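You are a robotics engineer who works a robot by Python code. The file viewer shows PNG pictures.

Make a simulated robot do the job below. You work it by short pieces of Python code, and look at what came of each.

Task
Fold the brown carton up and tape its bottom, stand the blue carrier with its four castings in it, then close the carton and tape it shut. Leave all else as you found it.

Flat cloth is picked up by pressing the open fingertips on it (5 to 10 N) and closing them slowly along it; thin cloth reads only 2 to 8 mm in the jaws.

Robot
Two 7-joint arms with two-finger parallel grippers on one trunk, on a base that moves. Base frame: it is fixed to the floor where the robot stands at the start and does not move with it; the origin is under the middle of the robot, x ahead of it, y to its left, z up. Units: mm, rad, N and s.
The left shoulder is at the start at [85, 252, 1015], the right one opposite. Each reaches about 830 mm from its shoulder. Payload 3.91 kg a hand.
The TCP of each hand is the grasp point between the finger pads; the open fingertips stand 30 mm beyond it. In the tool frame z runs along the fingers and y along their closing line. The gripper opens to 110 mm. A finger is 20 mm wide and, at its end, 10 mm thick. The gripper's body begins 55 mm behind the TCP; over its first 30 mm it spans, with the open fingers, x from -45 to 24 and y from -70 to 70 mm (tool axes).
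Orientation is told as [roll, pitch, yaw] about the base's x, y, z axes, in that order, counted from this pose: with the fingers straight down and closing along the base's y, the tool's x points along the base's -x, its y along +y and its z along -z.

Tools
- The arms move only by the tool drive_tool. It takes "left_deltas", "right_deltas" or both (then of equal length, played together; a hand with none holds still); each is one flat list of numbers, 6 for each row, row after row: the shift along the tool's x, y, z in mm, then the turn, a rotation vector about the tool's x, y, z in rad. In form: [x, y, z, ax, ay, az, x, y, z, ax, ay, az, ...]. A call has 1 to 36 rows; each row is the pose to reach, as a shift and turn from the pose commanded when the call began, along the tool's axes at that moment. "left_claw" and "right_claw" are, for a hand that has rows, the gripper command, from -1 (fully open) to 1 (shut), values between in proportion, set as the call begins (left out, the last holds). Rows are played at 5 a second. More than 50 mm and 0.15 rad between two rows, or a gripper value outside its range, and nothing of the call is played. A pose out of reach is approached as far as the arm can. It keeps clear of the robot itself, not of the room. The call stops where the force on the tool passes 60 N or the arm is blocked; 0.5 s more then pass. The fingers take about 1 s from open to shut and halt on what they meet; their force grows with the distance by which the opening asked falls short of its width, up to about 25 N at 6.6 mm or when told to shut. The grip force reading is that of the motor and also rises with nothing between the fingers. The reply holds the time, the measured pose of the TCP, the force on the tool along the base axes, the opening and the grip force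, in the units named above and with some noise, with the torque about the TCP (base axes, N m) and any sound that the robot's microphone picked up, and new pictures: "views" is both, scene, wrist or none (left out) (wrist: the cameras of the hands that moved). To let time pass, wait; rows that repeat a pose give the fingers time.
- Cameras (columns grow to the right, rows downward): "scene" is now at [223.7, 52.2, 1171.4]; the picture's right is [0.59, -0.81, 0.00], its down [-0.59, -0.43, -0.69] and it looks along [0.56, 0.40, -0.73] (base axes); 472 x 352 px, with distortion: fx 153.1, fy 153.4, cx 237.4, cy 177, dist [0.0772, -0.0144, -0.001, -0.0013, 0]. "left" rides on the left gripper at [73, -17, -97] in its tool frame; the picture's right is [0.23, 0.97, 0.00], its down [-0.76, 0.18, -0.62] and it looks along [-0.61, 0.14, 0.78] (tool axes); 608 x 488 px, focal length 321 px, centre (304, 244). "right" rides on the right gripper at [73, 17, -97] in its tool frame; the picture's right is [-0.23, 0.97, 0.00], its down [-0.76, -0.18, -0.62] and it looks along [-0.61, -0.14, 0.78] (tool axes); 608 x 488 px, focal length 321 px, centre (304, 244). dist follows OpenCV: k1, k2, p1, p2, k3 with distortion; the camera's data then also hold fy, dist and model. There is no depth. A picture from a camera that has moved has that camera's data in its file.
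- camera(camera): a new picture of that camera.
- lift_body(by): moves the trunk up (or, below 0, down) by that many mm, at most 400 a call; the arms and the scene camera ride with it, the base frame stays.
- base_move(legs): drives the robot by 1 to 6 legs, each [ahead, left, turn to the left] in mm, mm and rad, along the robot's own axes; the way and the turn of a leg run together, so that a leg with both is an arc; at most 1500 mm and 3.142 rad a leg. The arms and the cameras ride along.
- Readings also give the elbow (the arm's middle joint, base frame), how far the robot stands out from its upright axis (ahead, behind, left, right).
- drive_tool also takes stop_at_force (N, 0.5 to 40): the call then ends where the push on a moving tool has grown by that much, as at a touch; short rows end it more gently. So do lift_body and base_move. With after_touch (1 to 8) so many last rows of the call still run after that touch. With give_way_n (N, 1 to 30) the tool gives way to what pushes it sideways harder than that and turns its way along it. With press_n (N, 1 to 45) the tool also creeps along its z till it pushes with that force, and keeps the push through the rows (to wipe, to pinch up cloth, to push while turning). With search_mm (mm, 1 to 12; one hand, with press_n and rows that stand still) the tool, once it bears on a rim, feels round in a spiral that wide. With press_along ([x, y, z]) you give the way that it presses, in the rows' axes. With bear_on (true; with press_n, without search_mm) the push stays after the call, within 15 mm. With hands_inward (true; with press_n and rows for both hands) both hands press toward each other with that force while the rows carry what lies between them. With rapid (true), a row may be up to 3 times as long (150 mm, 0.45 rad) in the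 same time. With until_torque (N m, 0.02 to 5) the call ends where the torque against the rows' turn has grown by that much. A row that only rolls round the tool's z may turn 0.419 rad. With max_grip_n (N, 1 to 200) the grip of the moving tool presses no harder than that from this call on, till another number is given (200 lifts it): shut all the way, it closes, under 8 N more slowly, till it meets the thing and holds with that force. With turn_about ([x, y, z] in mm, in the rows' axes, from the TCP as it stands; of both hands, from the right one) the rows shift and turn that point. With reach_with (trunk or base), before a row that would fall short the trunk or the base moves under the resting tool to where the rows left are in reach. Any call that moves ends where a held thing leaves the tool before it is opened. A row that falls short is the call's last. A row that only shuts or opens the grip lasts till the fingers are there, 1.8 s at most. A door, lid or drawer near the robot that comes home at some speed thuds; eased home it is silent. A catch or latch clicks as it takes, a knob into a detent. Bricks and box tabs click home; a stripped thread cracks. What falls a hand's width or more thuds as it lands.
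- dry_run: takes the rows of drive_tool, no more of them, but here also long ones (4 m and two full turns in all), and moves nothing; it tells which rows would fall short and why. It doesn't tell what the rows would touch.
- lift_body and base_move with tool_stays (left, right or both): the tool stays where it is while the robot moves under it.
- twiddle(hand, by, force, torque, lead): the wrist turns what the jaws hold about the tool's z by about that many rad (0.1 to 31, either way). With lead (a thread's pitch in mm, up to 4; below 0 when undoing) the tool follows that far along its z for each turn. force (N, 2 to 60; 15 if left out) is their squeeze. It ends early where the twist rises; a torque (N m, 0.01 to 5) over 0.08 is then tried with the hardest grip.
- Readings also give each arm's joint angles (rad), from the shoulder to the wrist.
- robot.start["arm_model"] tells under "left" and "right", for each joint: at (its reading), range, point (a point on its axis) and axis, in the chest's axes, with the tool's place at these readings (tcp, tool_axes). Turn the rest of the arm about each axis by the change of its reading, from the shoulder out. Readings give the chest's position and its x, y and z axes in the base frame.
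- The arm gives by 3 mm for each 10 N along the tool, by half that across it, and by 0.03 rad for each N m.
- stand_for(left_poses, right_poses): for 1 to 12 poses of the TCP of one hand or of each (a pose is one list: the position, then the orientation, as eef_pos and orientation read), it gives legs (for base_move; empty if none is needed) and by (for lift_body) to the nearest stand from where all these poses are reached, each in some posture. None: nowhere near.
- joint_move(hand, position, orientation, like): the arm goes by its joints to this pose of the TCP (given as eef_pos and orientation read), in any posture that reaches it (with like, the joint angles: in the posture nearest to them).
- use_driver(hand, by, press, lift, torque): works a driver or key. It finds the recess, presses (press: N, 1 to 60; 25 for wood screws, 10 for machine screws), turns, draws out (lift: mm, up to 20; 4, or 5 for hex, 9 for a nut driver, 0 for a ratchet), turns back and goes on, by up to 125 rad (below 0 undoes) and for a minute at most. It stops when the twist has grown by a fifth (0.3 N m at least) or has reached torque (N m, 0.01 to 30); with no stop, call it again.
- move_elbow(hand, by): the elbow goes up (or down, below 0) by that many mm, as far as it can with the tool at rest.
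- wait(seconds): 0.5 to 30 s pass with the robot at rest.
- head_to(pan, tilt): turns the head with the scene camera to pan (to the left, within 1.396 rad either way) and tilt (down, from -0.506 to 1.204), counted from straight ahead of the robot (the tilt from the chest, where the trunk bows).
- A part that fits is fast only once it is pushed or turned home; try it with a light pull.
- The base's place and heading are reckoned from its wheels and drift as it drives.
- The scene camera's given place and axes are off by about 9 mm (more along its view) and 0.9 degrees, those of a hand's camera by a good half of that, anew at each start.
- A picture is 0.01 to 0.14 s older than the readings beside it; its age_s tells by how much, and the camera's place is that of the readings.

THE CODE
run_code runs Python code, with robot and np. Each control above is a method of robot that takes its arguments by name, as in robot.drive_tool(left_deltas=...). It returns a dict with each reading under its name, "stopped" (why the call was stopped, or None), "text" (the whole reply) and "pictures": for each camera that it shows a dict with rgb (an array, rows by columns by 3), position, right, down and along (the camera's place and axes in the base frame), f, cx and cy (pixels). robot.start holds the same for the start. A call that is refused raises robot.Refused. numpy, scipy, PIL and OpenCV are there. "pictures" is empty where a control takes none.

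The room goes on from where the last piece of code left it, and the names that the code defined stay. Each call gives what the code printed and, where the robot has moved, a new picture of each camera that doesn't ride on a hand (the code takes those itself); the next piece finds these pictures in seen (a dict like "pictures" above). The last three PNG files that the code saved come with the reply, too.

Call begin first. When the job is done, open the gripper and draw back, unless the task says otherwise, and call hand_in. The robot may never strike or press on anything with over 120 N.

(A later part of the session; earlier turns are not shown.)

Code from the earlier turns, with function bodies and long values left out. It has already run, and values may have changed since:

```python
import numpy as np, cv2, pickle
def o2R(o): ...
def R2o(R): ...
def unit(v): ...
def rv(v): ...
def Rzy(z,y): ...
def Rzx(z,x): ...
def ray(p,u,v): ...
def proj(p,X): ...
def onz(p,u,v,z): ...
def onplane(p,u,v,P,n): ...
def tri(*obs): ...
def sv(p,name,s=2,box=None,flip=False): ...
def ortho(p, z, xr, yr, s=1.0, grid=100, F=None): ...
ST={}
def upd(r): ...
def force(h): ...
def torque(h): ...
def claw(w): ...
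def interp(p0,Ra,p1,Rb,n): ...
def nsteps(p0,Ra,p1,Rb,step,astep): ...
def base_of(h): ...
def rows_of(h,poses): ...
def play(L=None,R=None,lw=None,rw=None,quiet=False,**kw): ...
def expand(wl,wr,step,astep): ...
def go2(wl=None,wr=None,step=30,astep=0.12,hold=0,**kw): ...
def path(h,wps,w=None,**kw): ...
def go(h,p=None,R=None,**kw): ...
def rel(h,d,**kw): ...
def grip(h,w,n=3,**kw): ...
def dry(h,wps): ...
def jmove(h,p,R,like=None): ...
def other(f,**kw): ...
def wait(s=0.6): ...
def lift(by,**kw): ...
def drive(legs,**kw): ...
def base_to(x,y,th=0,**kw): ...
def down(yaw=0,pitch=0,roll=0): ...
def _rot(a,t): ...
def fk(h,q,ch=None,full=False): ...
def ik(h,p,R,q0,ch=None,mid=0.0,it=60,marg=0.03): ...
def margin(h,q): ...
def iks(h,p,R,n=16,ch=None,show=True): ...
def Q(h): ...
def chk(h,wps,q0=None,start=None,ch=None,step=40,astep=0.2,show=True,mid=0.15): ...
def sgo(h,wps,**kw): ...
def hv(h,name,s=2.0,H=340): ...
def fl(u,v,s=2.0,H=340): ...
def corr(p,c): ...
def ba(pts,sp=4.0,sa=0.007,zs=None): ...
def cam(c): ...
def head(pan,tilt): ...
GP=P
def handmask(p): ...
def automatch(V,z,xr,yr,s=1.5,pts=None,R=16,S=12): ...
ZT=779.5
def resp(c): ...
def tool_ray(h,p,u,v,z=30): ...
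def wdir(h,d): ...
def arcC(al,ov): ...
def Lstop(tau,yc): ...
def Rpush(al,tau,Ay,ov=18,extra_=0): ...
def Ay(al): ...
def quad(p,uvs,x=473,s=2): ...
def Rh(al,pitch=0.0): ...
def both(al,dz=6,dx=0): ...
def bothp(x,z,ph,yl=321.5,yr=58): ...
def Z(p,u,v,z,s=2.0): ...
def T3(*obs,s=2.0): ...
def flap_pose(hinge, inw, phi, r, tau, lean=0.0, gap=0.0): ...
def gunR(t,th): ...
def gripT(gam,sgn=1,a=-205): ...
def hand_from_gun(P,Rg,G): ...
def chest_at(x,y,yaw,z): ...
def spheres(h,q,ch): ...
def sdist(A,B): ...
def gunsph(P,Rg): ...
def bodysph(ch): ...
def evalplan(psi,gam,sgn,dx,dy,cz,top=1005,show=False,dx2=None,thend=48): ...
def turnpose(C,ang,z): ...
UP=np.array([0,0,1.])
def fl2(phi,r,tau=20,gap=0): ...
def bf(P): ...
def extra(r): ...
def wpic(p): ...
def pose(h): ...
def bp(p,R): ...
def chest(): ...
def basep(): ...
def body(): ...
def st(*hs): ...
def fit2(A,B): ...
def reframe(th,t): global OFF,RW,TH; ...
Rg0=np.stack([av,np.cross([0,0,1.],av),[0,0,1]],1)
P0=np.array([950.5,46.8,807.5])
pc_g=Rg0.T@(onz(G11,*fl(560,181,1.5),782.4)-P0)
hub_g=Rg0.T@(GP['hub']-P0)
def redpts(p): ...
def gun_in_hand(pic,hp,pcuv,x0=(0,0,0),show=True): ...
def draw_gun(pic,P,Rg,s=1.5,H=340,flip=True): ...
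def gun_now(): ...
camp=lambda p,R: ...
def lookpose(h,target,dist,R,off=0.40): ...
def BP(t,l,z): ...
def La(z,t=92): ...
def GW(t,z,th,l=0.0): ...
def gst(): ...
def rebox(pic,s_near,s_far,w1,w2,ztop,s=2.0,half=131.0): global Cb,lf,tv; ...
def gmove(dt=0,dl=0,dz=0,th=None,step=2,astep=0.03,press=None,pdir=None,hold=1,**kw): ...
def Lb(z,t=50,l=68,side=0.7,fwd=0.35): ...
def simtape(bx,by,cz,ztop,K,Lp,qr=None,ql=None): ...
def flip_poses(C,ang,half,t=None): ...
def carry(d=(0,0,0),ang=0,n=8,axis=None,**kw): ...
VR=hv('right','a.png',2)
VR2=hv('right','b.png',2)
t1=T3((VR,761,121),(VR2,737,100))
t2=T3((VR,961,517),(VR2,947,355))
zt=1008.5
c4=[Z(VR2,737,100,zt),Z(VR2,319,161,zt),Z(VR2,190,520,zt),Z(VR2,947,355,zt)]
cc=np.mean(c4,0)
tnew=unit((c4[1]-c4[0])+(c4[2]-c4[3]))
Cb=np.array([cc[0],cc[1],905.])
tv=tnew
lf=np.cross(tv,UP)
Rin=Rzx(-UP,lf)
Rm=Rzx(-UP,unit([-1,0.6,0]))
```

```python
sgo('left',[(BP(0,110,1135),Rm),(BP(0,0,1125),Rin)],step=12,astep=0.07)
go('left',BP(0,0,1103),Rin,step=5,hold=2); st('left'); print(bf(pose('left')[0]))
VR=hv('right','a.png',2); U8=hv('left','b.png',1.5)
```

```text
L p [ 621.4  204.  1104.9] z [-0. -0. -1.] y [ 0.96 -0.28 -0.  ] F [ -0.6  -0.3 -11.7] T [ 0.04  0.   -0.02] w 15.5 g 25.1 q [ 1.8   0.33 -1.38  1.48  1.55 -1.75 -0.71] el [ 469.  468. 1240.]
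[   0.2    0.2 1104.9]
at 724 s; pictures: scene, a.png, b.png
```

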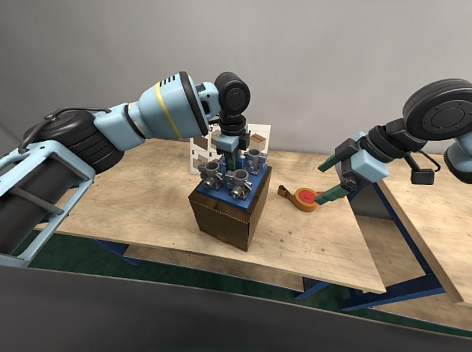

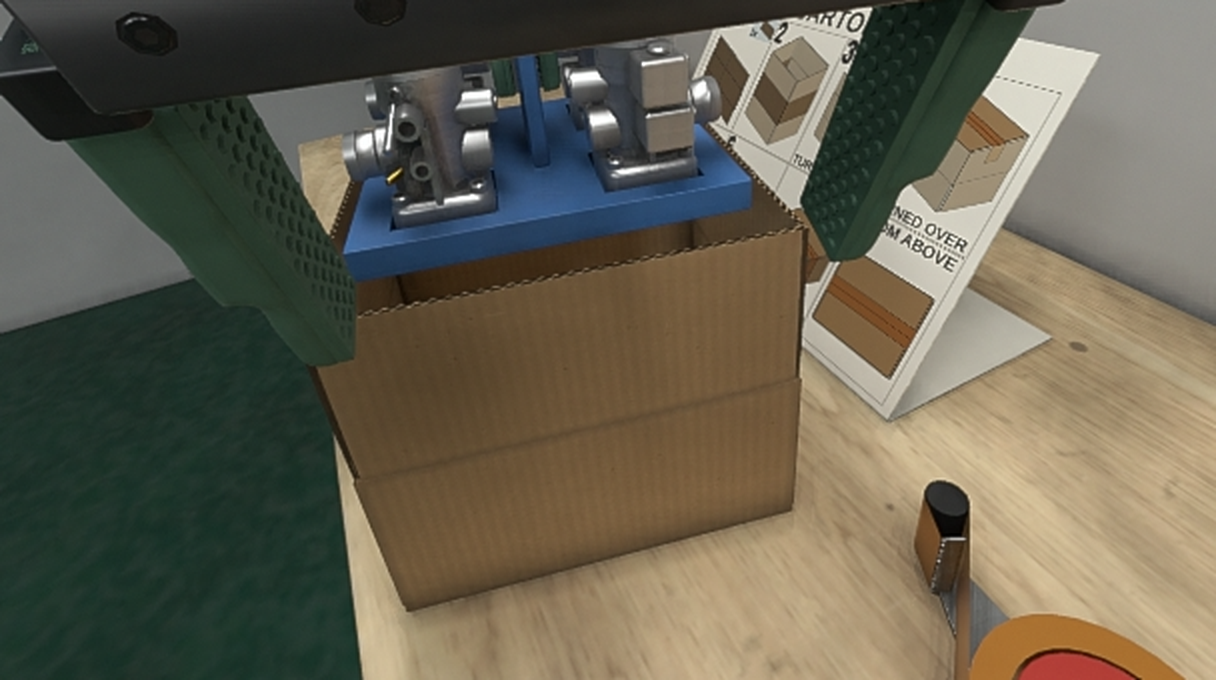

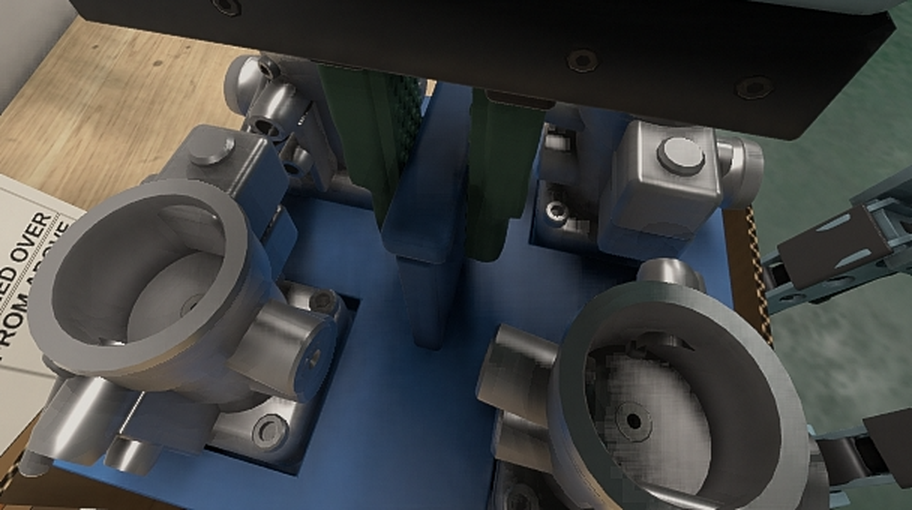

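```python
print(bf(Z(VR,750,207,1018)),bf(Z(VR,356,280,1018)),bf(Z(VR,803,227,1008.5)),bf(Z(VR,360,314,1008.5)))
for z in (1060,990,930,895):
    r=go('left',BP(0,-1,z),Rin,step=5,stop_at_force=3.5,hold=1); print(bf(pose('left')[0]),force('left').round(1),torque('left').round(2),(spheres('left',Q('left'),chest())[5]).round(0))
    if r['stopped']: break
VR=hv('right','a.png',1.5); U8=hv('left','b.png',1.5)
```

```text
[-103.2  -90.9 1018. ] [ 100.6  -90.6 1018. ] [-127.  -104.8 1008.5] [  99.2 -106.1 1008.5]
[  -1.2   -3.5 1060.6] [ -0.5   0.1 -10.8] [ 0.    0.01 -0.02] [ 578.  275. 1241.   80.]
[  0.9  -1.1 991.3] [ -0.6   0.3 -10.2] [ 0.04 -0.01 -0.01] [ 576.  277. 1181.   80.]
[  0.6  -2.5 930. ] [  1.    0.4 -11.1] [-0.02 -0.01 -0.01] [ 576.  275. 1128.   80.]
[  0.8  -3.9 894.9] [ -0.3   0.2 -10.9] [ 0.03 -0.03 -0.02] [ 574.  274. 1099.   80.]
at 735 s; pictures: scene, a.png, b.png
```

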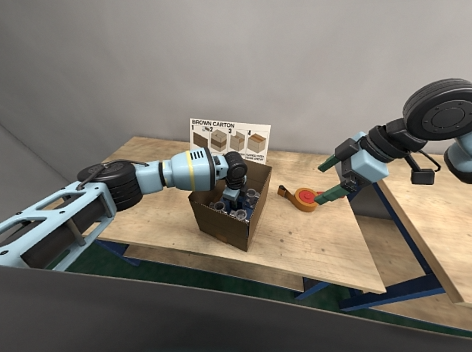

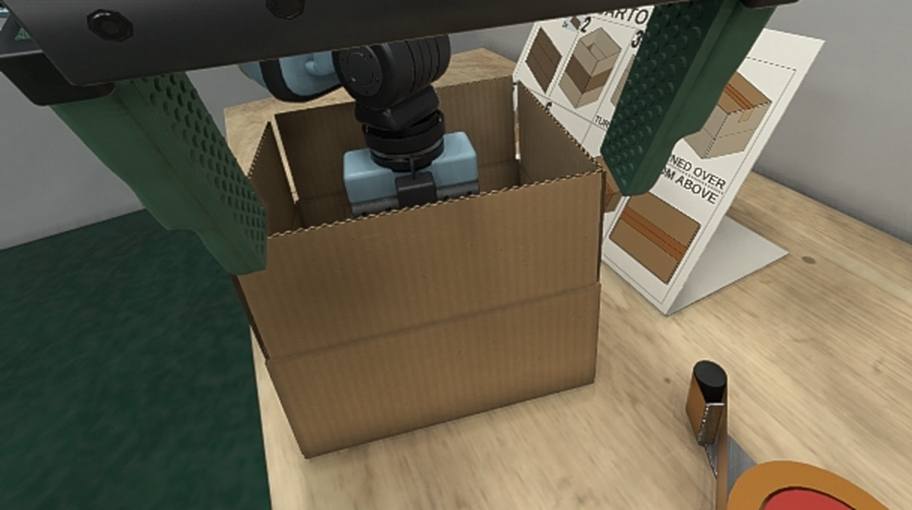

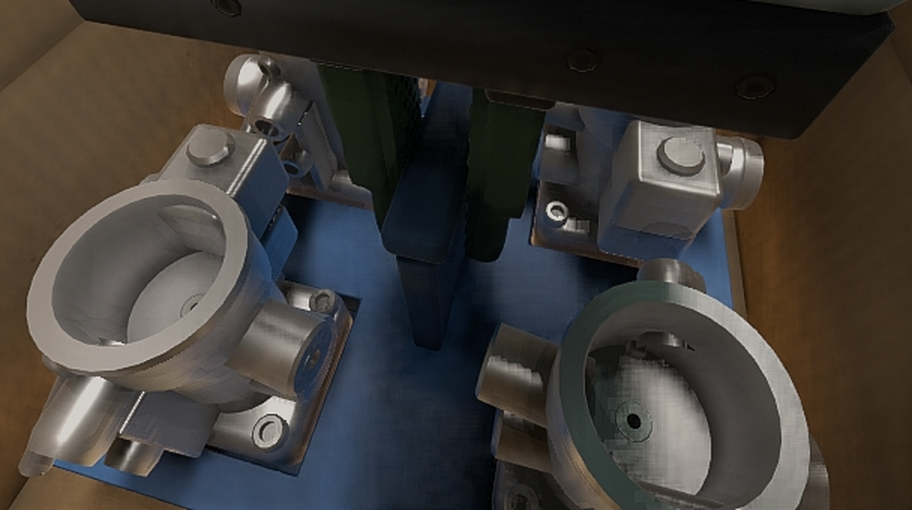

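```python
for z in (886,881,877,874.5,872.5,871,869.5):
    r=go('left',BP(0,1,z),Rin,step=2,hold=3,quiet=True); print(bf(pose('left')[0]),force('left').round(1),torque('left').round(2))
    if force('left')[2]>-1.5: break
U8=hv('left','b.png',1.5)
```

```text
[ -0.1   0.4 887. ] [  0.4  -0.5 -11.2] [ 0.05 -0.01 -0.03]
[  0.4  -0.7 882.3] [ -0.1   0.7 -10.3] [ 0.04 -0.01  0.  ]
[ -0.    0.2 877.8] [  0.    0.6 -10.4] [-0.01  0.02  0.  ]
[ -0.6   0.4 875.7] [ 0.4  0.1 -9.4] [0.02 0.03 0.  ]
[ -1.9   0.8 873.1] [ 1.4  0.3 -8.5] [-0.04 -0.03  0.03]
[ -1.8   0.8 872.9] [-1.   0.3 -3.5] [-0.02  0.04 -0.03]
[ -1.8   0.8 872.9] [0.8 2.5 2.4] [-0.13  0.13 -0.07]
at 743 s; pictures: scene, b.png
```

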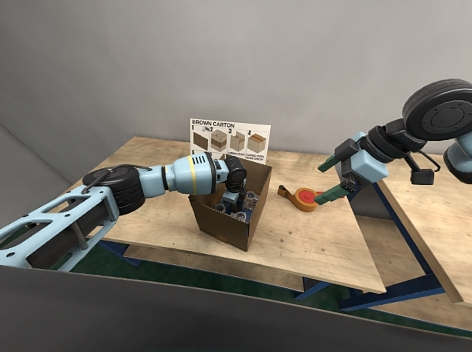

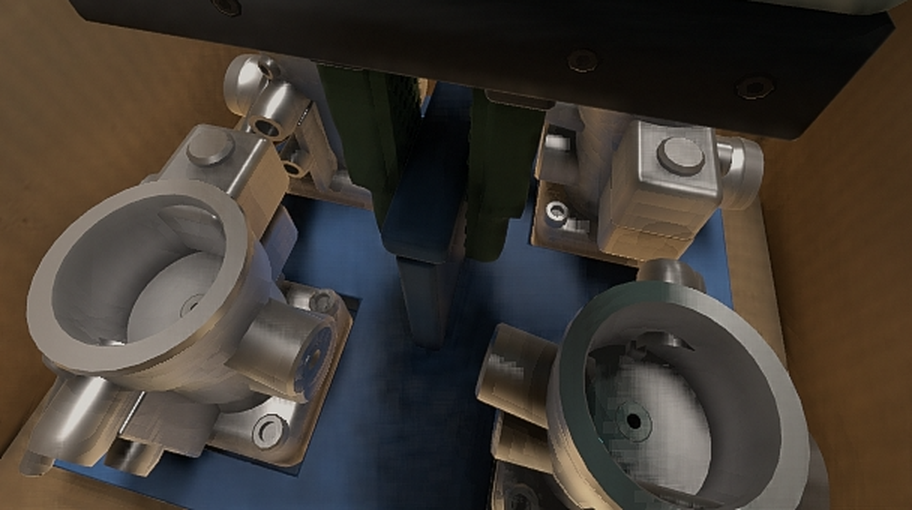

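```python
rel('left',[0,0,1],hold=1); grip('left',36,n=4)
r=go('left',BP(0,0,1075),Rin,step=8,stop_at_force=5); wait(0.5); st('left')
grip('left',110); U9=hv('left','a.png',2)
HN=BP(130,0,900.8); HF=BP(-130,0,900.8)
s0=flap_pose(HN,-tv,0,75,20,gap=20); s1=flap_pose(HN,-tv,96,75,20)
chk('left',[(s0[0]+UP*85,s0[1]),s0,s1])
s0=flap_pose(HF,tv,0,75,12,gap=20); s1=flap_pose(HF,tv,96,75,12)
iks('right',*s0,n=6); iks('left',*s0,n=6); body()
```

```text
L p [ 618.9  203.5 1072. ] z [ 0. -0. -1.] y [ 0.96 -0.28  0.  ] F [ 0.3 -0.7  0.3] T [ 0.02  0.01 -0.01] w 35.9 g 0.2 q [ 1.73  0.34 -1.39  1.5   1.49 -1.72 -0.7 ] el [ 469.  470. 1220.]
  chk l [ 457.  251. 1089.] err 0.0 m 0.07 [ 1.97  0.7  -1.61  2.44  1.35 -1.48  1.48] el [ 414.  577. 1280.]
  chk l [ 457.  251. 1004.] err 0.1 m 0.06 [ 1.8   0.68 -1.78  2.43  1.05 -1.41  1.52] el [ 420.  573. 1229.]
  chk l [559. 222. 927.] err 0.0 m 0.19 [ 1.62  0.55 -1.76  1.98  0.96 -1.25  1.27] el [ 436.  535. 1174.]
no ik
no ik
base [118.223 131.334   0.003] chest [ 126.  132. 1241.] travel [-488.0, 27.0] t 756.5
at 757 s; pictures: scene, a.png
```

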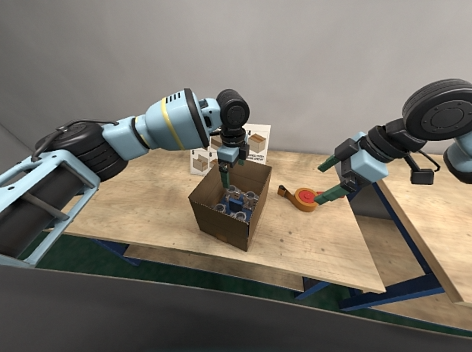

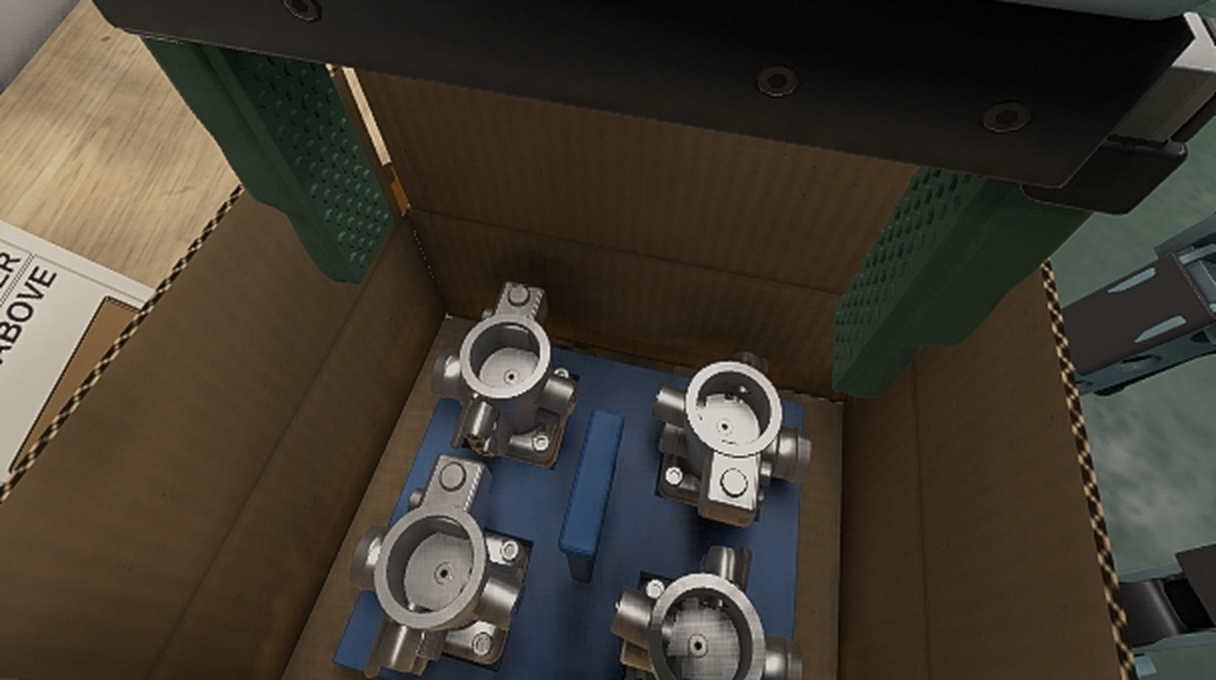

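```python
def nf(phi,gap=0): return flap_pose(HN,-tv,phi,78,12,gap=gap)
s0=nf(0,20)
sgo('left',[(BP(100,0,1110),Rzx(-UP,unit(lf+tv))),(s0[0]+UP*80,s0[1])],w=45)
go('left',*s0,step=12,stop_at_force=5)
for grp in [(0,10,20,30),(40,50,60),(70,80,90),(96,)]:
    r=path('left',[nf(p) for p in grp],step=5,hold=2,stop_at_force=10); print(grp[-1],force('left').round(1),bf(pose('left')[0]))
    if r['stopped']: break
U9=hv('left','a.png',1.5)
```

```text
30 [-2.9  1.6  2.1] [ 107.1    0.9 1003.9]
60 [-2.7  1.4  2. ] [ 73.4   0.8 975.7]
90 [-2.  -1.2  2.7] [ 58.3  -0.2 937.9]
96 [-1.4 -1.4  4.1] [ 57.7   1.1 926.4]
at 773 s; pictures: scene, a.png
```

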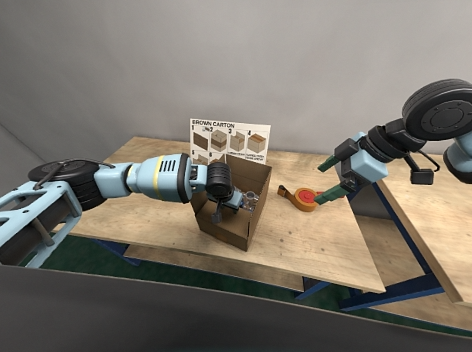

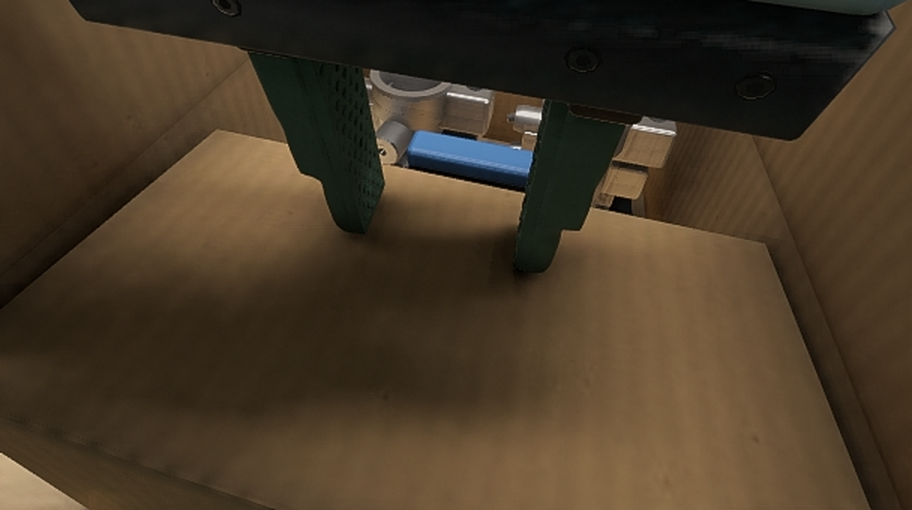

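```python
path('left',[nf(85),nf(70),nf(55),nf(45)],step=8)
sgo('left',[(base_of('left')[0]+UP*90,None),(BP(-40,60,1200),Rzx(-UP,lf))],w=0)
sgo('right',[(BP(0,-330,1230),None)])
lift(-90); base_to(178,90,0); body(); st()
def ff(phi,gap=0,r=78):
    f=np.radians(phi); d=UP*np.cos(f)+tv*np.sin(f); nrm=-tv*np.cos(f)+UP*np.sin(f); t=np.radians(6)
    R=Rzx(-UP*np.cos(t)+tv*np.sin(t),lf); c=HF+d*r+nrm*(2+gap+10*abs(R[:,1]@nrm)); return c-R[:,2]*30,R
s0=ff(0,18)
chk('left',[(s0[0]+UP*80,s0[1]),s0,ff(45),ff(96)])
wait(0.5); U9=hv('left','a.png',2)
```

```text
base [180.141  92.949   0.007] chest [ 226.   94. 1145.] travel [-398.0, 116.0] t 783.9
L p [ 735.   211.9 1110.4] z [ 0. -0. -1.] y [ 0.96 -0.27  0.  ] F [-0.4 -1.3  0.4] T [ 0.01 -0.    0.04] w 0.1 g 19.5 q [ 2.11  0.34 -1.16  1.36  1.54 -2.01 -0.83] el [ 562.  435. 1166.]
R p [ 591.4 -152.7 1139.7] z [ 0.11  0.39 -0.91] y [-0.96  0.28  0.  ] F [ 0.3 -0.1  0.1] T [0.01 0.03 0.  ] w 109.6 g 0.1 q [ 1.75  0.94 -0.57  2.08  1.88 -1.89 -0.1 ] el [ 453. -416. 1097.]
  chk l [ 778.  159. 1089.] err 0.0 m 0.1 [ 2.25  0.09 -1.48  0.88  1.72 -1.88 -1.03] el [ 568.  348. 1209.]
  chk l [ 778.  159. 1009.] err 0.0 m 0.22 [ 2.17  0.14 -1.6   0.99  1.74 -1.71 -0.99] el [ 573.  364. 1177.]
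  chk l [702. 181. 992.] err 0.0 m 0.33 [ 2.2   0.36 -1.66  1.49  1.8  -1.62 -0.73] el [ 560.  438. 1183.]
  chk l [674. 188. 927.] err 0.0 m 0.45 [ 2.11  0.42 -1.72  1.64  1.71 -1.51 -0.65] el [ 557.  457. 1153.]
at 784 s; pictures: scene, a.png
```

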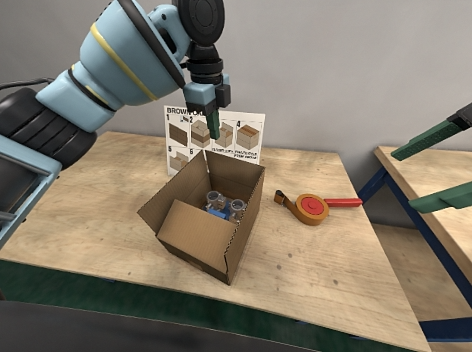

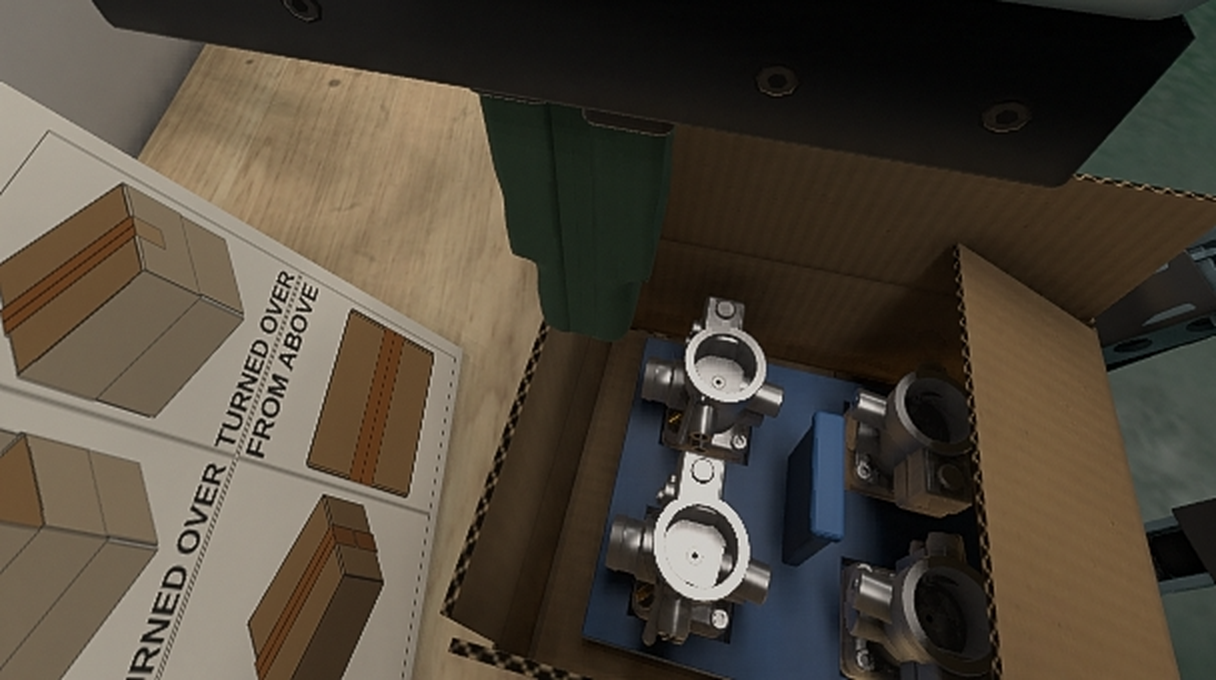

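```python
a=bf(Z(U9,446,610,1005)); b=bf(Z(U9,545,325,1005)); c=bf(Z(U9,452,646,1008.3)); d=bf(Z(U9,1080,177,1008.3)); e=bf(Z(U9,1093,322,902)); print(a,b,c,d,e)
sh=tv*((a[0]+b[0])/2+130)+lf*((c[1]+d[1])/2); print(sh)
assert np.linalg.norm(sh)<15
Cb=Cb+sh; HF=BP(-130,0,900.8); HN=BP(130,0,900.8)
s0=ff(0,18)
sgo('left',[(s0[0]+UP*80,s0[1])]); go('left',*s0,step=12,stop_at_force=5)
for grp in [(0,10,20,30),(40,50,60),(70,80,90),(96,)]:
    r=path('left',[ff(p) for p in grp],step=5,hold=2,stop_at_force=10); print(grp[-1],force('left').round(1),bf(pose('left')[0]))
    if r['stopped']: break
U9=hv('left','a.png',1.5)
```

```text
[-133.6  102.2 1005. ] [-131.5   12.9 1005. ] [-128.2  109.5 1008.3] [  69.3 -101.9 1008.3] [ 132.8 -103.2  902. ]
[ 3.504  2.944 -0.   ]
30 [ 3.7 -1.4  1.5] [-104.9    0.4 1002.2]
60 [2.2 1.9 4. ] [-68.7   0.6 975.2]
90 [-0.2  3.8  4. ] [-54.9  -0.8 934.2]
96 [1.1 2.2 4.7] [-55.6  -1.5 927.7]
at 799 s; pictures: scene, a.png
```

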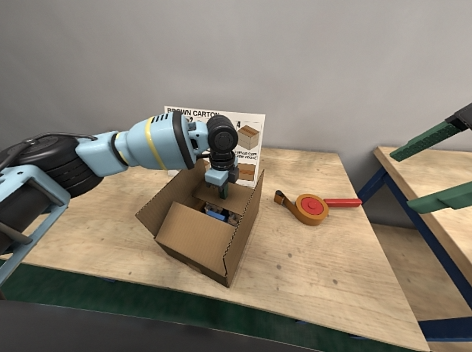

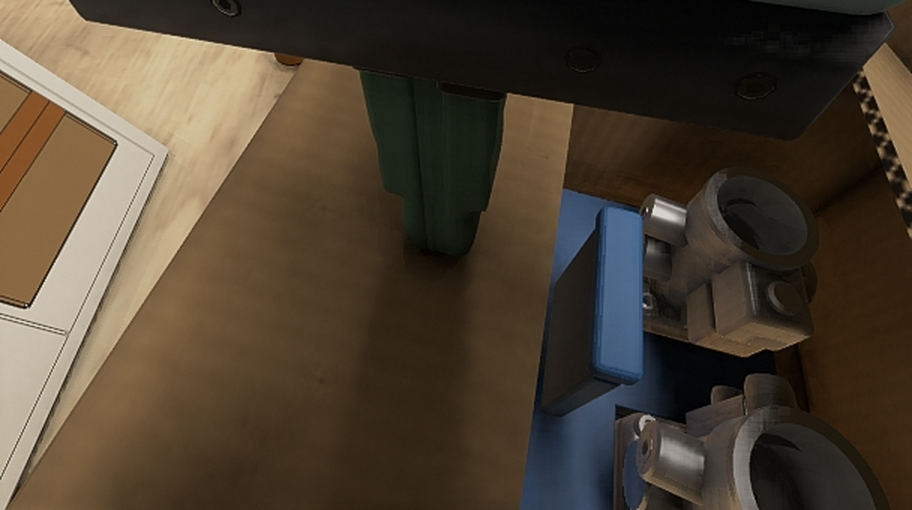

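```python
path('left',[ff(85),ff(70),ff(55),ff(42)],step=8)
Rin=Rzx(-UP,lf)
sgo('left',[(base_of('left')[0]+UP*40,None),(BP(0,26,1045),Rin)],w=110)
wait(0.5); U9=hv('left','b.png',1.5)
for z in (985,955,938,932):
    r=go('left',BP(0,26,z),Rin,step=5,hold=2,stop_at_force=16); print(z,force('left').round(1),bf(pose('left')[0]))
    if r['stopped']: break
HR_=BP(0,-107,904.3); HL_=BP(0,107,904.3)
def rf(phi,gap=0,tau=38,r=66): return flap_pose(HR_,lf,phi,r,tau,gap=gap)
s0=rf(0,20); chk('right',[(s0[0]+UP*80-lf*30,s0[1]),s0,rf(45),rf(88)])
for ph in (45,88):
    q,e=ik('right',*rf(ph),Q('right'),mid=0.15); print(sdist(spheres('right',q,chest()),spheres('left',Q('left'),chest())),(spheres('right',q,chest())@[0,0,1,-1]).min())
U9=hv('left','a.png',1.5)
```

```text
off left 4.1 0.002
  off left 4.7 0.005
985 [ 0.3 -0.5  0.2] [ -0.8  25.3 985.1]
955 [-0.4  0.7  3.5] [ -2.   24.7 955.1]
938 [0.5 0.9 4.8] [ -1.1  25.8 939.6]
932 [-0.9  0.2  4.9] [ -0.6  24.7 932.8]
  chk r [ 574.   29. 1074.] err 0.0 m 0.22 [ 1.86  0.75 -1.03  2.29  1.59 -1.32  0.24] el [ 505. -364. 1100.]
  chk r [582.  57. 994.] err 0.0 m 0.21 [ 1.75  0.71 -1.21  2.28  1.35 -1.2   0.25] el [ 509. -350. 1063.]
  chk r [603. 129. 977.] err 0.0 m 0.31 [ 1.77  0.48 -1.3   2.11  1.24 -1.18  0.31] el [ 545. -283. 1056.]
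  chk r [608. 149. 938.] err 0.0 m 0.44 [ 1.72  0.43 -1.36  2.04  1.14 -1.12  0.3 ] el [ 546. -266. 1036.]
57.956764920804204 956.9470833950447
32.84778591420711 928.1003330423196
at 812 s; pictures: scene, b.png, a.png
```

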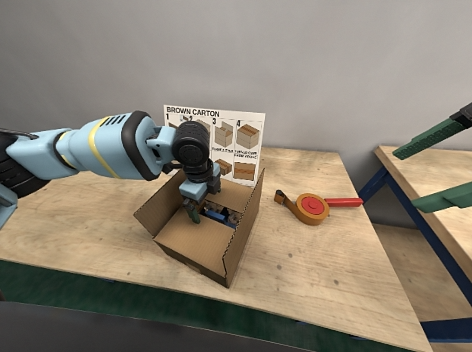

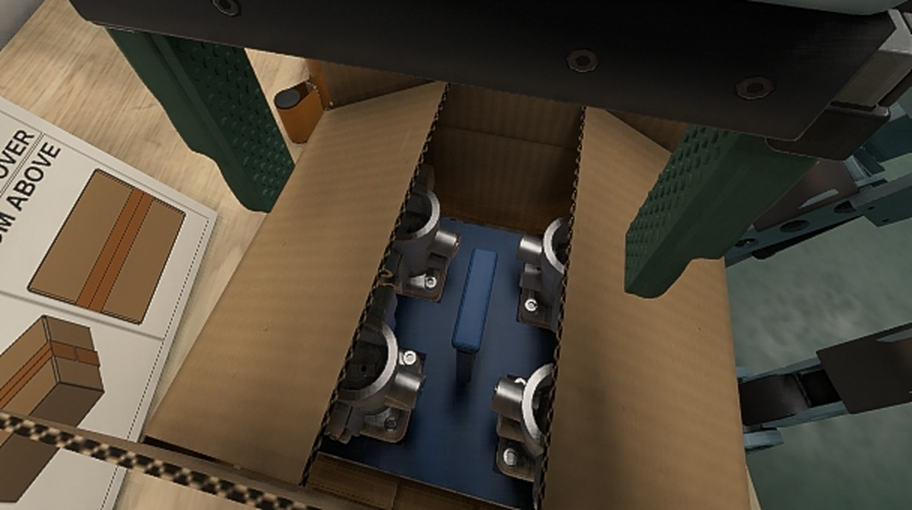

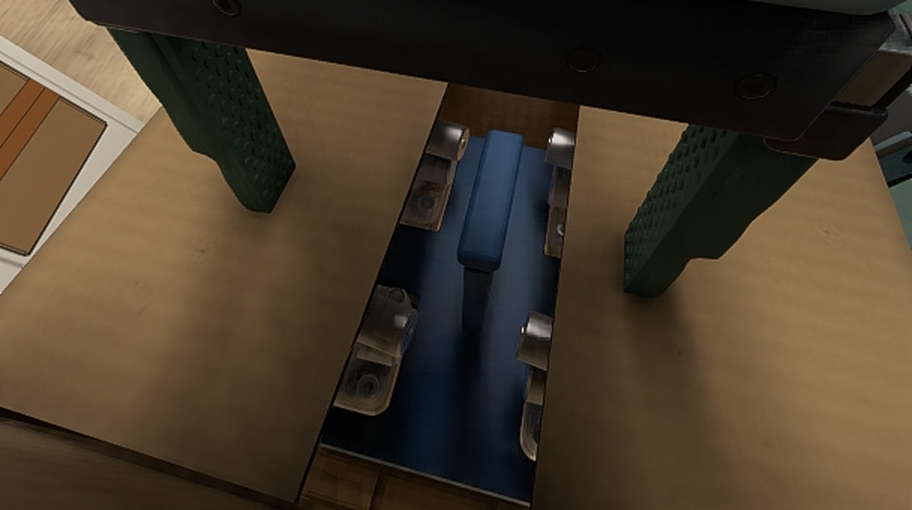

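```python
go('left',BP(0,26,929),Rin,step=2,hold=2); st('left')
s0=rf(0,20); sgo('right',[(s0[0]+UP*80-lf*30,s0[1])],w=60); go('right',*s0,step=12,stop_at_force=5)
for grp in [(0,10,20,30),(40,50,60),(70,80),(88,)]:
    r=path('right',[rf(p) for p in grp],step=5,hold=2,stop_at_force=13); print(grp[-1],force('right').round(1),bf(pose('right')[0]),force('left').round(1))
    if r['stopped']: break
U9=hv('left','a.png',1.5)
```

```text
L p [634.  231.1 930. ] z [ 0. -0. -1.] y [ 0.96 -0.27  0.  ] F [ 0.5 -0.8  4.4] T [-0.02 -0.06  0.08] w 109.3 g 0.1 q [ 2.    0.63 -1.55  1.96  1.54 -1.58 -0.53] el [ 528.  521. 1120.]
30 [-2.3 -5.7 -0.8] [  3.3 -98.4 987.7] [0.6 1.2 3.8]
60 [-1.7 -5.4  3.1] [  1.5 -70.9 967.2] [ 1.3 -0.1  3.7]
80 [-1.5 -5.   4.8] [  1.8 -60.3 948.8] [1.  0.4 3.9]
88 [-1.3 -3.2  4.8] [  2.2 -60.  941.2] [ 1.2 -0.1  3.9]
at 827 s; pictures: scene, a.png
```

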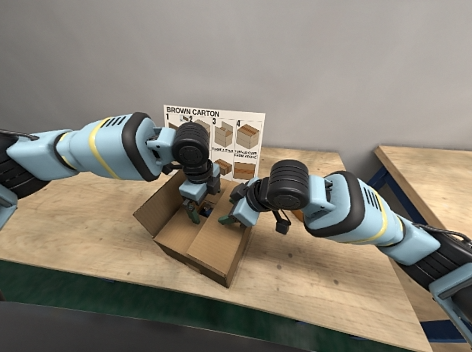

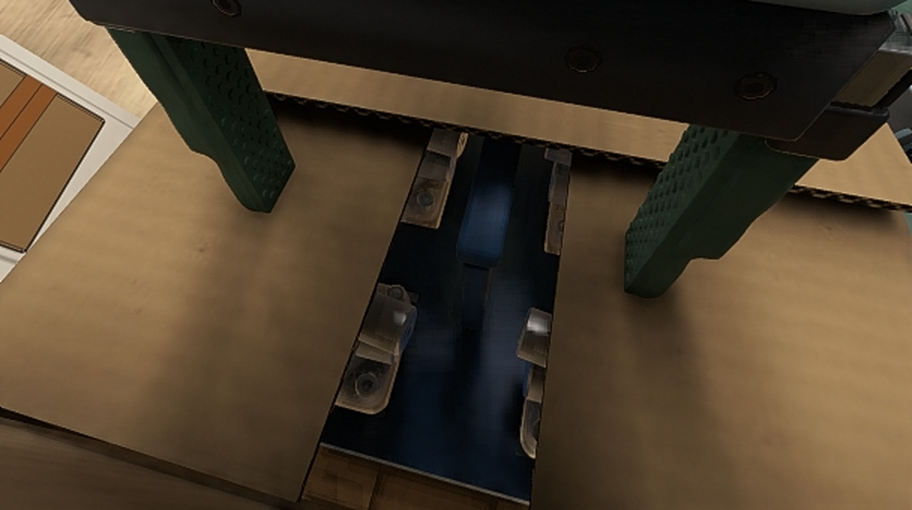

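```python
go('right',*rf(91),step=2,hold=2); print(force('right').round(1))
def lfp(phi,gap=0,tau=25,r=66): return flap_pose(HL_,-lf,phi,r,tau,gap=gap)
s0=lfp(0,20)
go('left',BP(0,26,1060),Rin,step=12); print(force('right').round(1))
sgo('left',[(s0[0]+UP*75,s0[1])],w=60); go('left',*s0,step=12,stop_at_force=5)
for grp in [(0,10,20,30),(40,50,60),(70,80),(88,),(91,)]:
    r=path('left',[lfp(p) for p in grp],step=5,hold=2,stop_at_force=13); print(grp[-1],force('left').round(1),bf(pose('left')[0]),force('right').round(1))
    if r['stopped']: break
U9=hv('left','a.png',1.5); sv(cam('scene'),'b.png',3,box=(100,120,340,310))
```

```text
off right 4.2 0.006
[-2.1 -3.5  4.8]
[ 0.6 -0.8  3.6]
  off left 4.6 0.005
30 [3.4 5.8 0.5] [ -1.9  97.3 993.9] [-1.  -1.9  2.6]
60 [3.5 2.8 3.6] [ -1.6  66.  966.8] [ 0.2 -1.2  2.2]
80 [1.7 2.2 5.4] [ -0.7  57.7 948.6] [-0.8 -0.6  3.8]
  off left 4.8 0.005
88 [2.4 3.6 5.3] [ -1.   56.  943.9] [-0.1 -1.2  2.6]
91 [1.4 2.9 6.8] [ -0.7  54.3 935.7] [0.2 0.9 2.9]
at 845 s; pictures: scene, a.png, b.png
```

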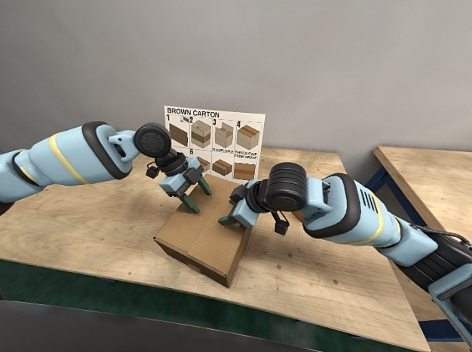

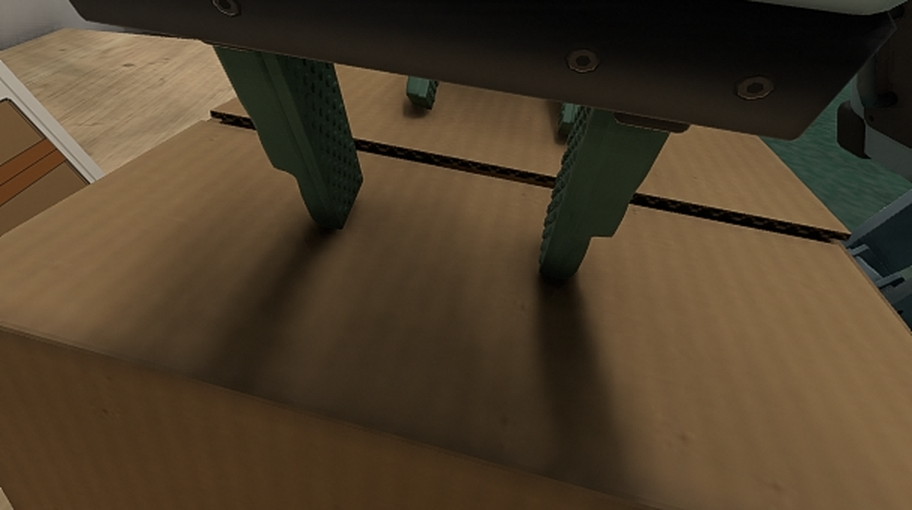

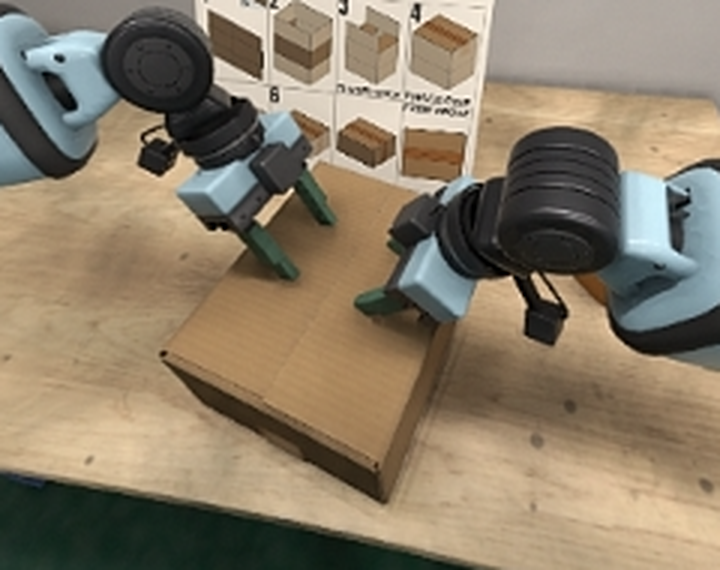

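```python
for i in range(4):
    dl_=-1.5 if force('left')[2]<10 else 0; dr_=-1.5 if force('right')[2]<10 else 0
    go2([(base_of('left')[0]+UP*dl_,None)],[(base_of('right')[0]+UP*dr_,None)],hold=3,quiet=True)
    print(force('left').round(1),(pose('left')[0][2]-31.4).round(1),force('right').round(1),(pose('right')[0][2]-29.8).round(1))
U9=hv('left','a.png',1.5)
wl=[lfp(p) for p in (85,75,65,55,45,35)]; wr=[rf(p) for p in (85,75,65,55,45,35)]
wl.append((wl[-1][0]+lf*30+UP*70,None)); wr.append((wr[-1][0]-lf*30+UP*70,None))
go2(wl,wr,step=8); wait(1)
U10=hv('left','c.png',1.5); sv(cam('scene'),'b.png',3,box=(100,120,340,310))
```

```text
[2.8 3.3 8.8] 904.2 [ 1.  -1.   3.7] 906.1
[-0.5  3.5 11. ] 903.9 [ 1.5 -1.4  4.1] 904.5
[ 1.   3.5 10.3] 903.9 [ 0.5 -1.6  7.1] 904.1
[ 1.1  3.7 10.2] 903.9 [-1.3 -2.2  9.8] 904.0
  off left 4.2 0.008
at 854 s; pictures: scene, a.png, c.png, b.png
```

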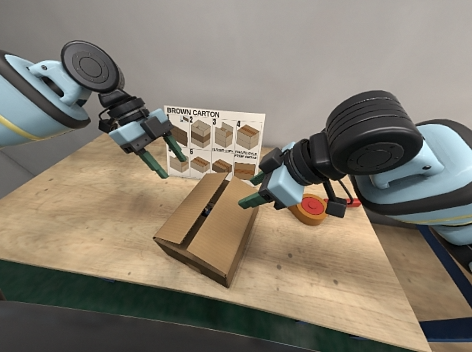

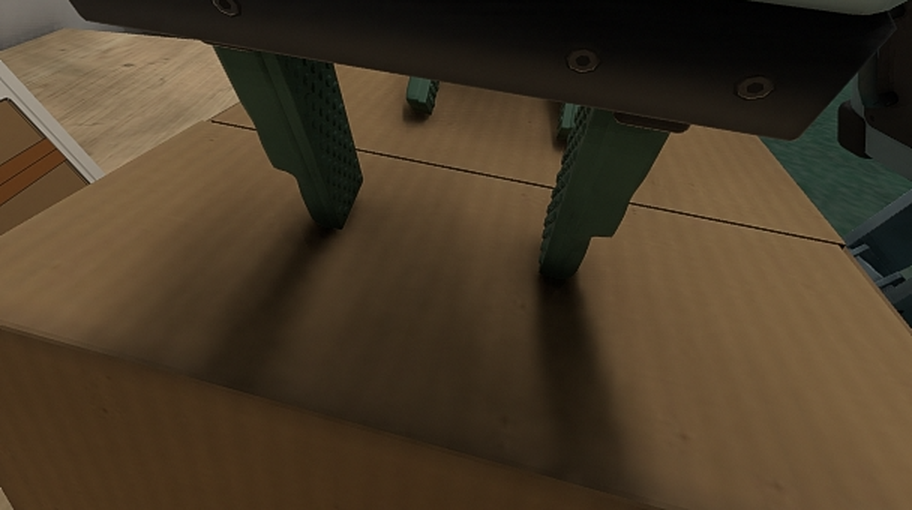

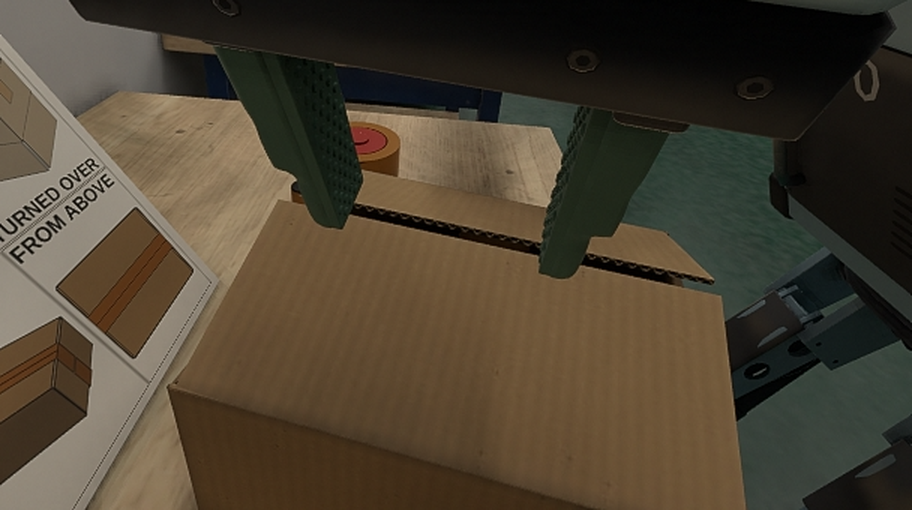

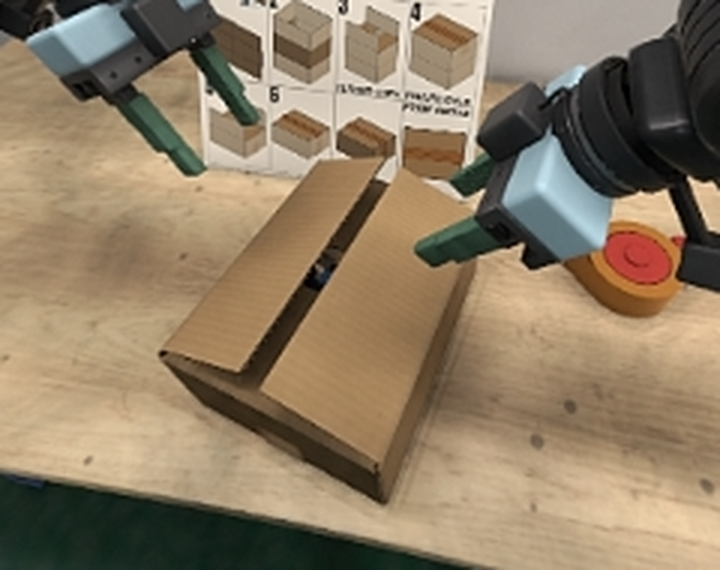

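```python
go2([([560,480,1240],down(yaw=-0.6,pitch=-0.5))],[([640,-60,1110],down(yaw=0.3,pitch=-0.1))],rw=110); st()
drive([[-40,-130,0]]); lift(-55); body()
sgo('right',[([730,-130,1000],down(yaw=0.25,pitch=0.05))]); wait(0.5); G8=hv('right','a.png',2)
sgo('right',[([750,-190,960],down(yaw=-1.3,pitch=0.0))]); wait(0.5); st('right'); G9=hv('right','b.png',2)
```

```text
L p [ 560.7  480.3 1241.4] z [ 0.4  -0.27 -0.88] y [0.57 0.82 0.  ] F [-0.1  0.3 -0.5] T [-0.02 -0.02  0.02] w 60.1 g 0.0 q [ 2.46  1.37 -1.09  1.95  1.99 -1.84  0.15] el [ 320.  668. 1183.]
R p [ 639.1  -60.8 1108.3] z [ 0.09  0.03 -1.  ] y [-0.29  0.96  0.  ] F [-0.8  0.1 -0.5] T [-0.   -0.01  0.  ] w 109.5 g 0.1 q [ 2.28  0.67 -1.35  1.91  1.79 -1.79  0.99] el [ 517. -343. 1206.]
base [140.109 -30.654   0.002] chest [ 197.  -30. 1091.] travel [-342.0, 172.0] t 860.4
R p [ 751.1 -189.3  959.9] z [-0.01  0.   -1.  ] y [ 0.96  0.27 -0.  ] F [-1.1  0.4 -0.1] T [-0.02 -0.01 -0.02] w 109.5 g 0.0 q [ 2.24  0.45 -1.57  1.29  1.67 -1.66  2.14] el [ 528. -397. 1122.]
at 866 s; pictures: scene, a.png, b.png
```

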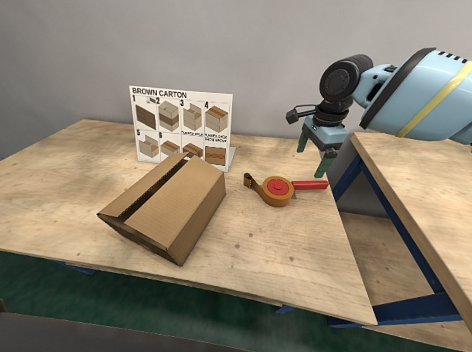

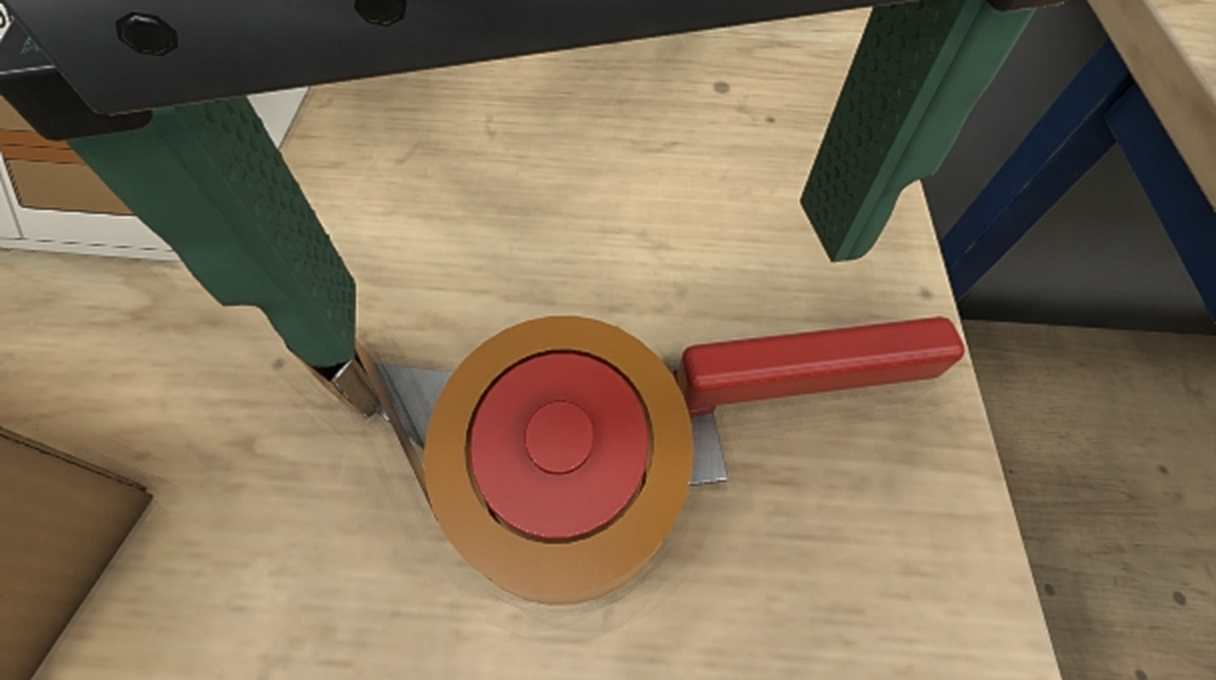

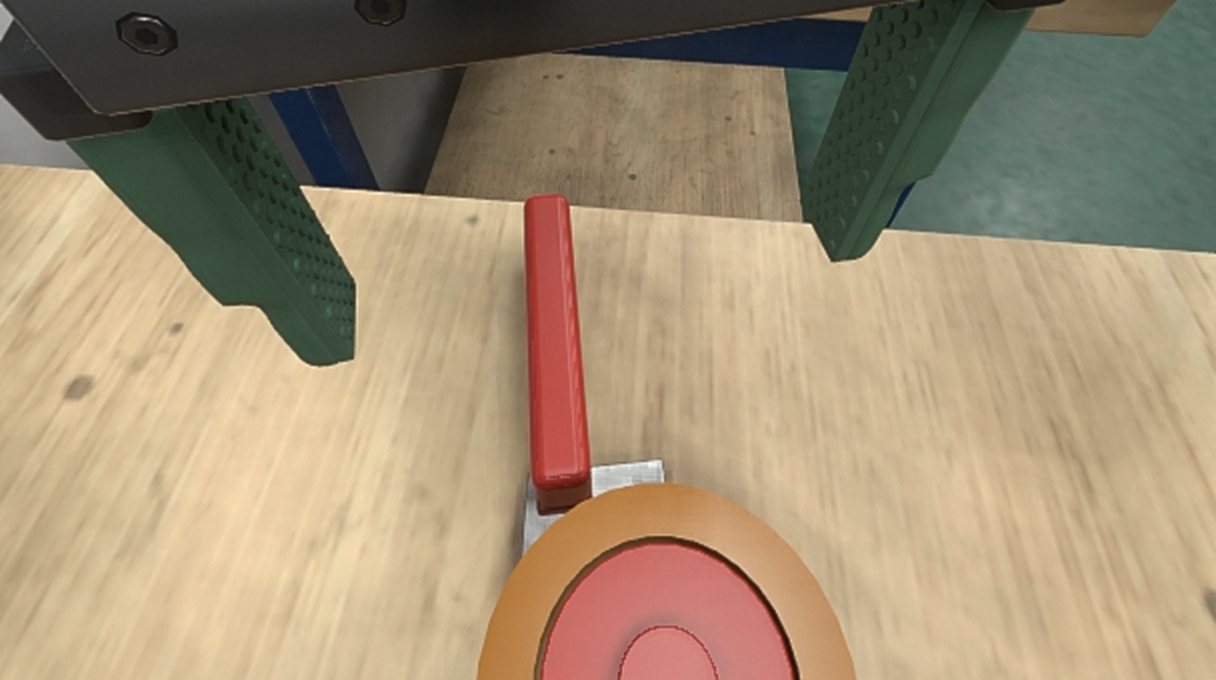

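```python
A=[Rg0@hub_g*0+hub_g,pc_g,pc_g,np.array([-164.3,33.2,0]),np.array([-290.6,33.2,0])]
B=[Z(G8,559,437,836.5),Z(G8,726,481,782.4),Z(G9,663,460,782.4),Z(G9,560,479,824),Z(G9,547,197,824)]
A[1]=A[2]=Rg0.T@(GP['pc']-P0)
th,t=fit2(A,B); Rg1=rv([0,0,th]); P1=np.array([t[0],t[1],807.5]); print(P1,th,np.arctan2(Rg0[1,0],Rg0[0,0]), 'knot',Z(G8,721,87,ZT))
p,R=hand_from_gun(P1,Rg1,(np.array([-198,33.2,7.]),gripT(40,-1)[1]))
sgo('right',[(p-R[:,2]*40+[0,0,60],R),(p-R[:,2]*40+[0,0,15],R)],w=55); wait(0.5)
G10=hv('right','a.png',1.5)
r=path('right',[(p-R[:,2]*25,R),(p,R)],step=5,stop_at_force=4,hold=2); st('right')
assert np.linalg.norm(pose('right')[0]-p)<5
grip('right',0,n=6); wait(1.0); Gp1=pose('right'); G11b=hv('right','b.png',1.5)
for i in range(5):
    rel('right',[0,0,2.5],hold=2,quiet=True); print(pose('right')[0].round(1),force('right').round(1),torque('right').round(2),ST['right_width'])
G12b=hv('right','c.png',1.5)
```

```text
drift rot 1.7137 shift [ 927.5 -247.9] res [0.3 0.6 0.7 1.2 0.8]
[771.583  -3.221 807.5  ] 1.7136871783981704 1.7194122052675267 knot [ 982.4 -209.1  779.5]
R p [ 767.  -203.2  815.8] z [-0.09  0.63 -0.77] y [0.99 0.14 0.  ] F [-0.2  0.6 -0.5] T [-0.02 -0.01 -0.01] w 55.2 g 0.1 q [ 1.78  0.57 -1.31  1.07  1.97 -1.3   1.78] el [ 500. -437.  994.]
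[ 766.5 -203.3  818.2] [ 0.5 -0.4 -3.2] [-0.11 -0.12  0.06] 22.0
[ 766.8 -204.2  819.1] [ 1.   0.7 -3.6] [-0.28 -0.08  0.  ] 22.0
[ 766.1 -203.3  823.1] [-0.5  0.3 -4.7] [-0.29 -0.13 -0.01] 22.0
[ 766.  -203.7  825.6] [ 0.2 -0.5 -4.1] [-0.29 -0.14  0.02] 22.0
[ 765.  -202.8  827.6] [-0.8 -0.2 -4.4] [-0.32 -0.11 -0.03] 22.0
at 879 s; pictures: scene, a.png, b.png, c.png
```

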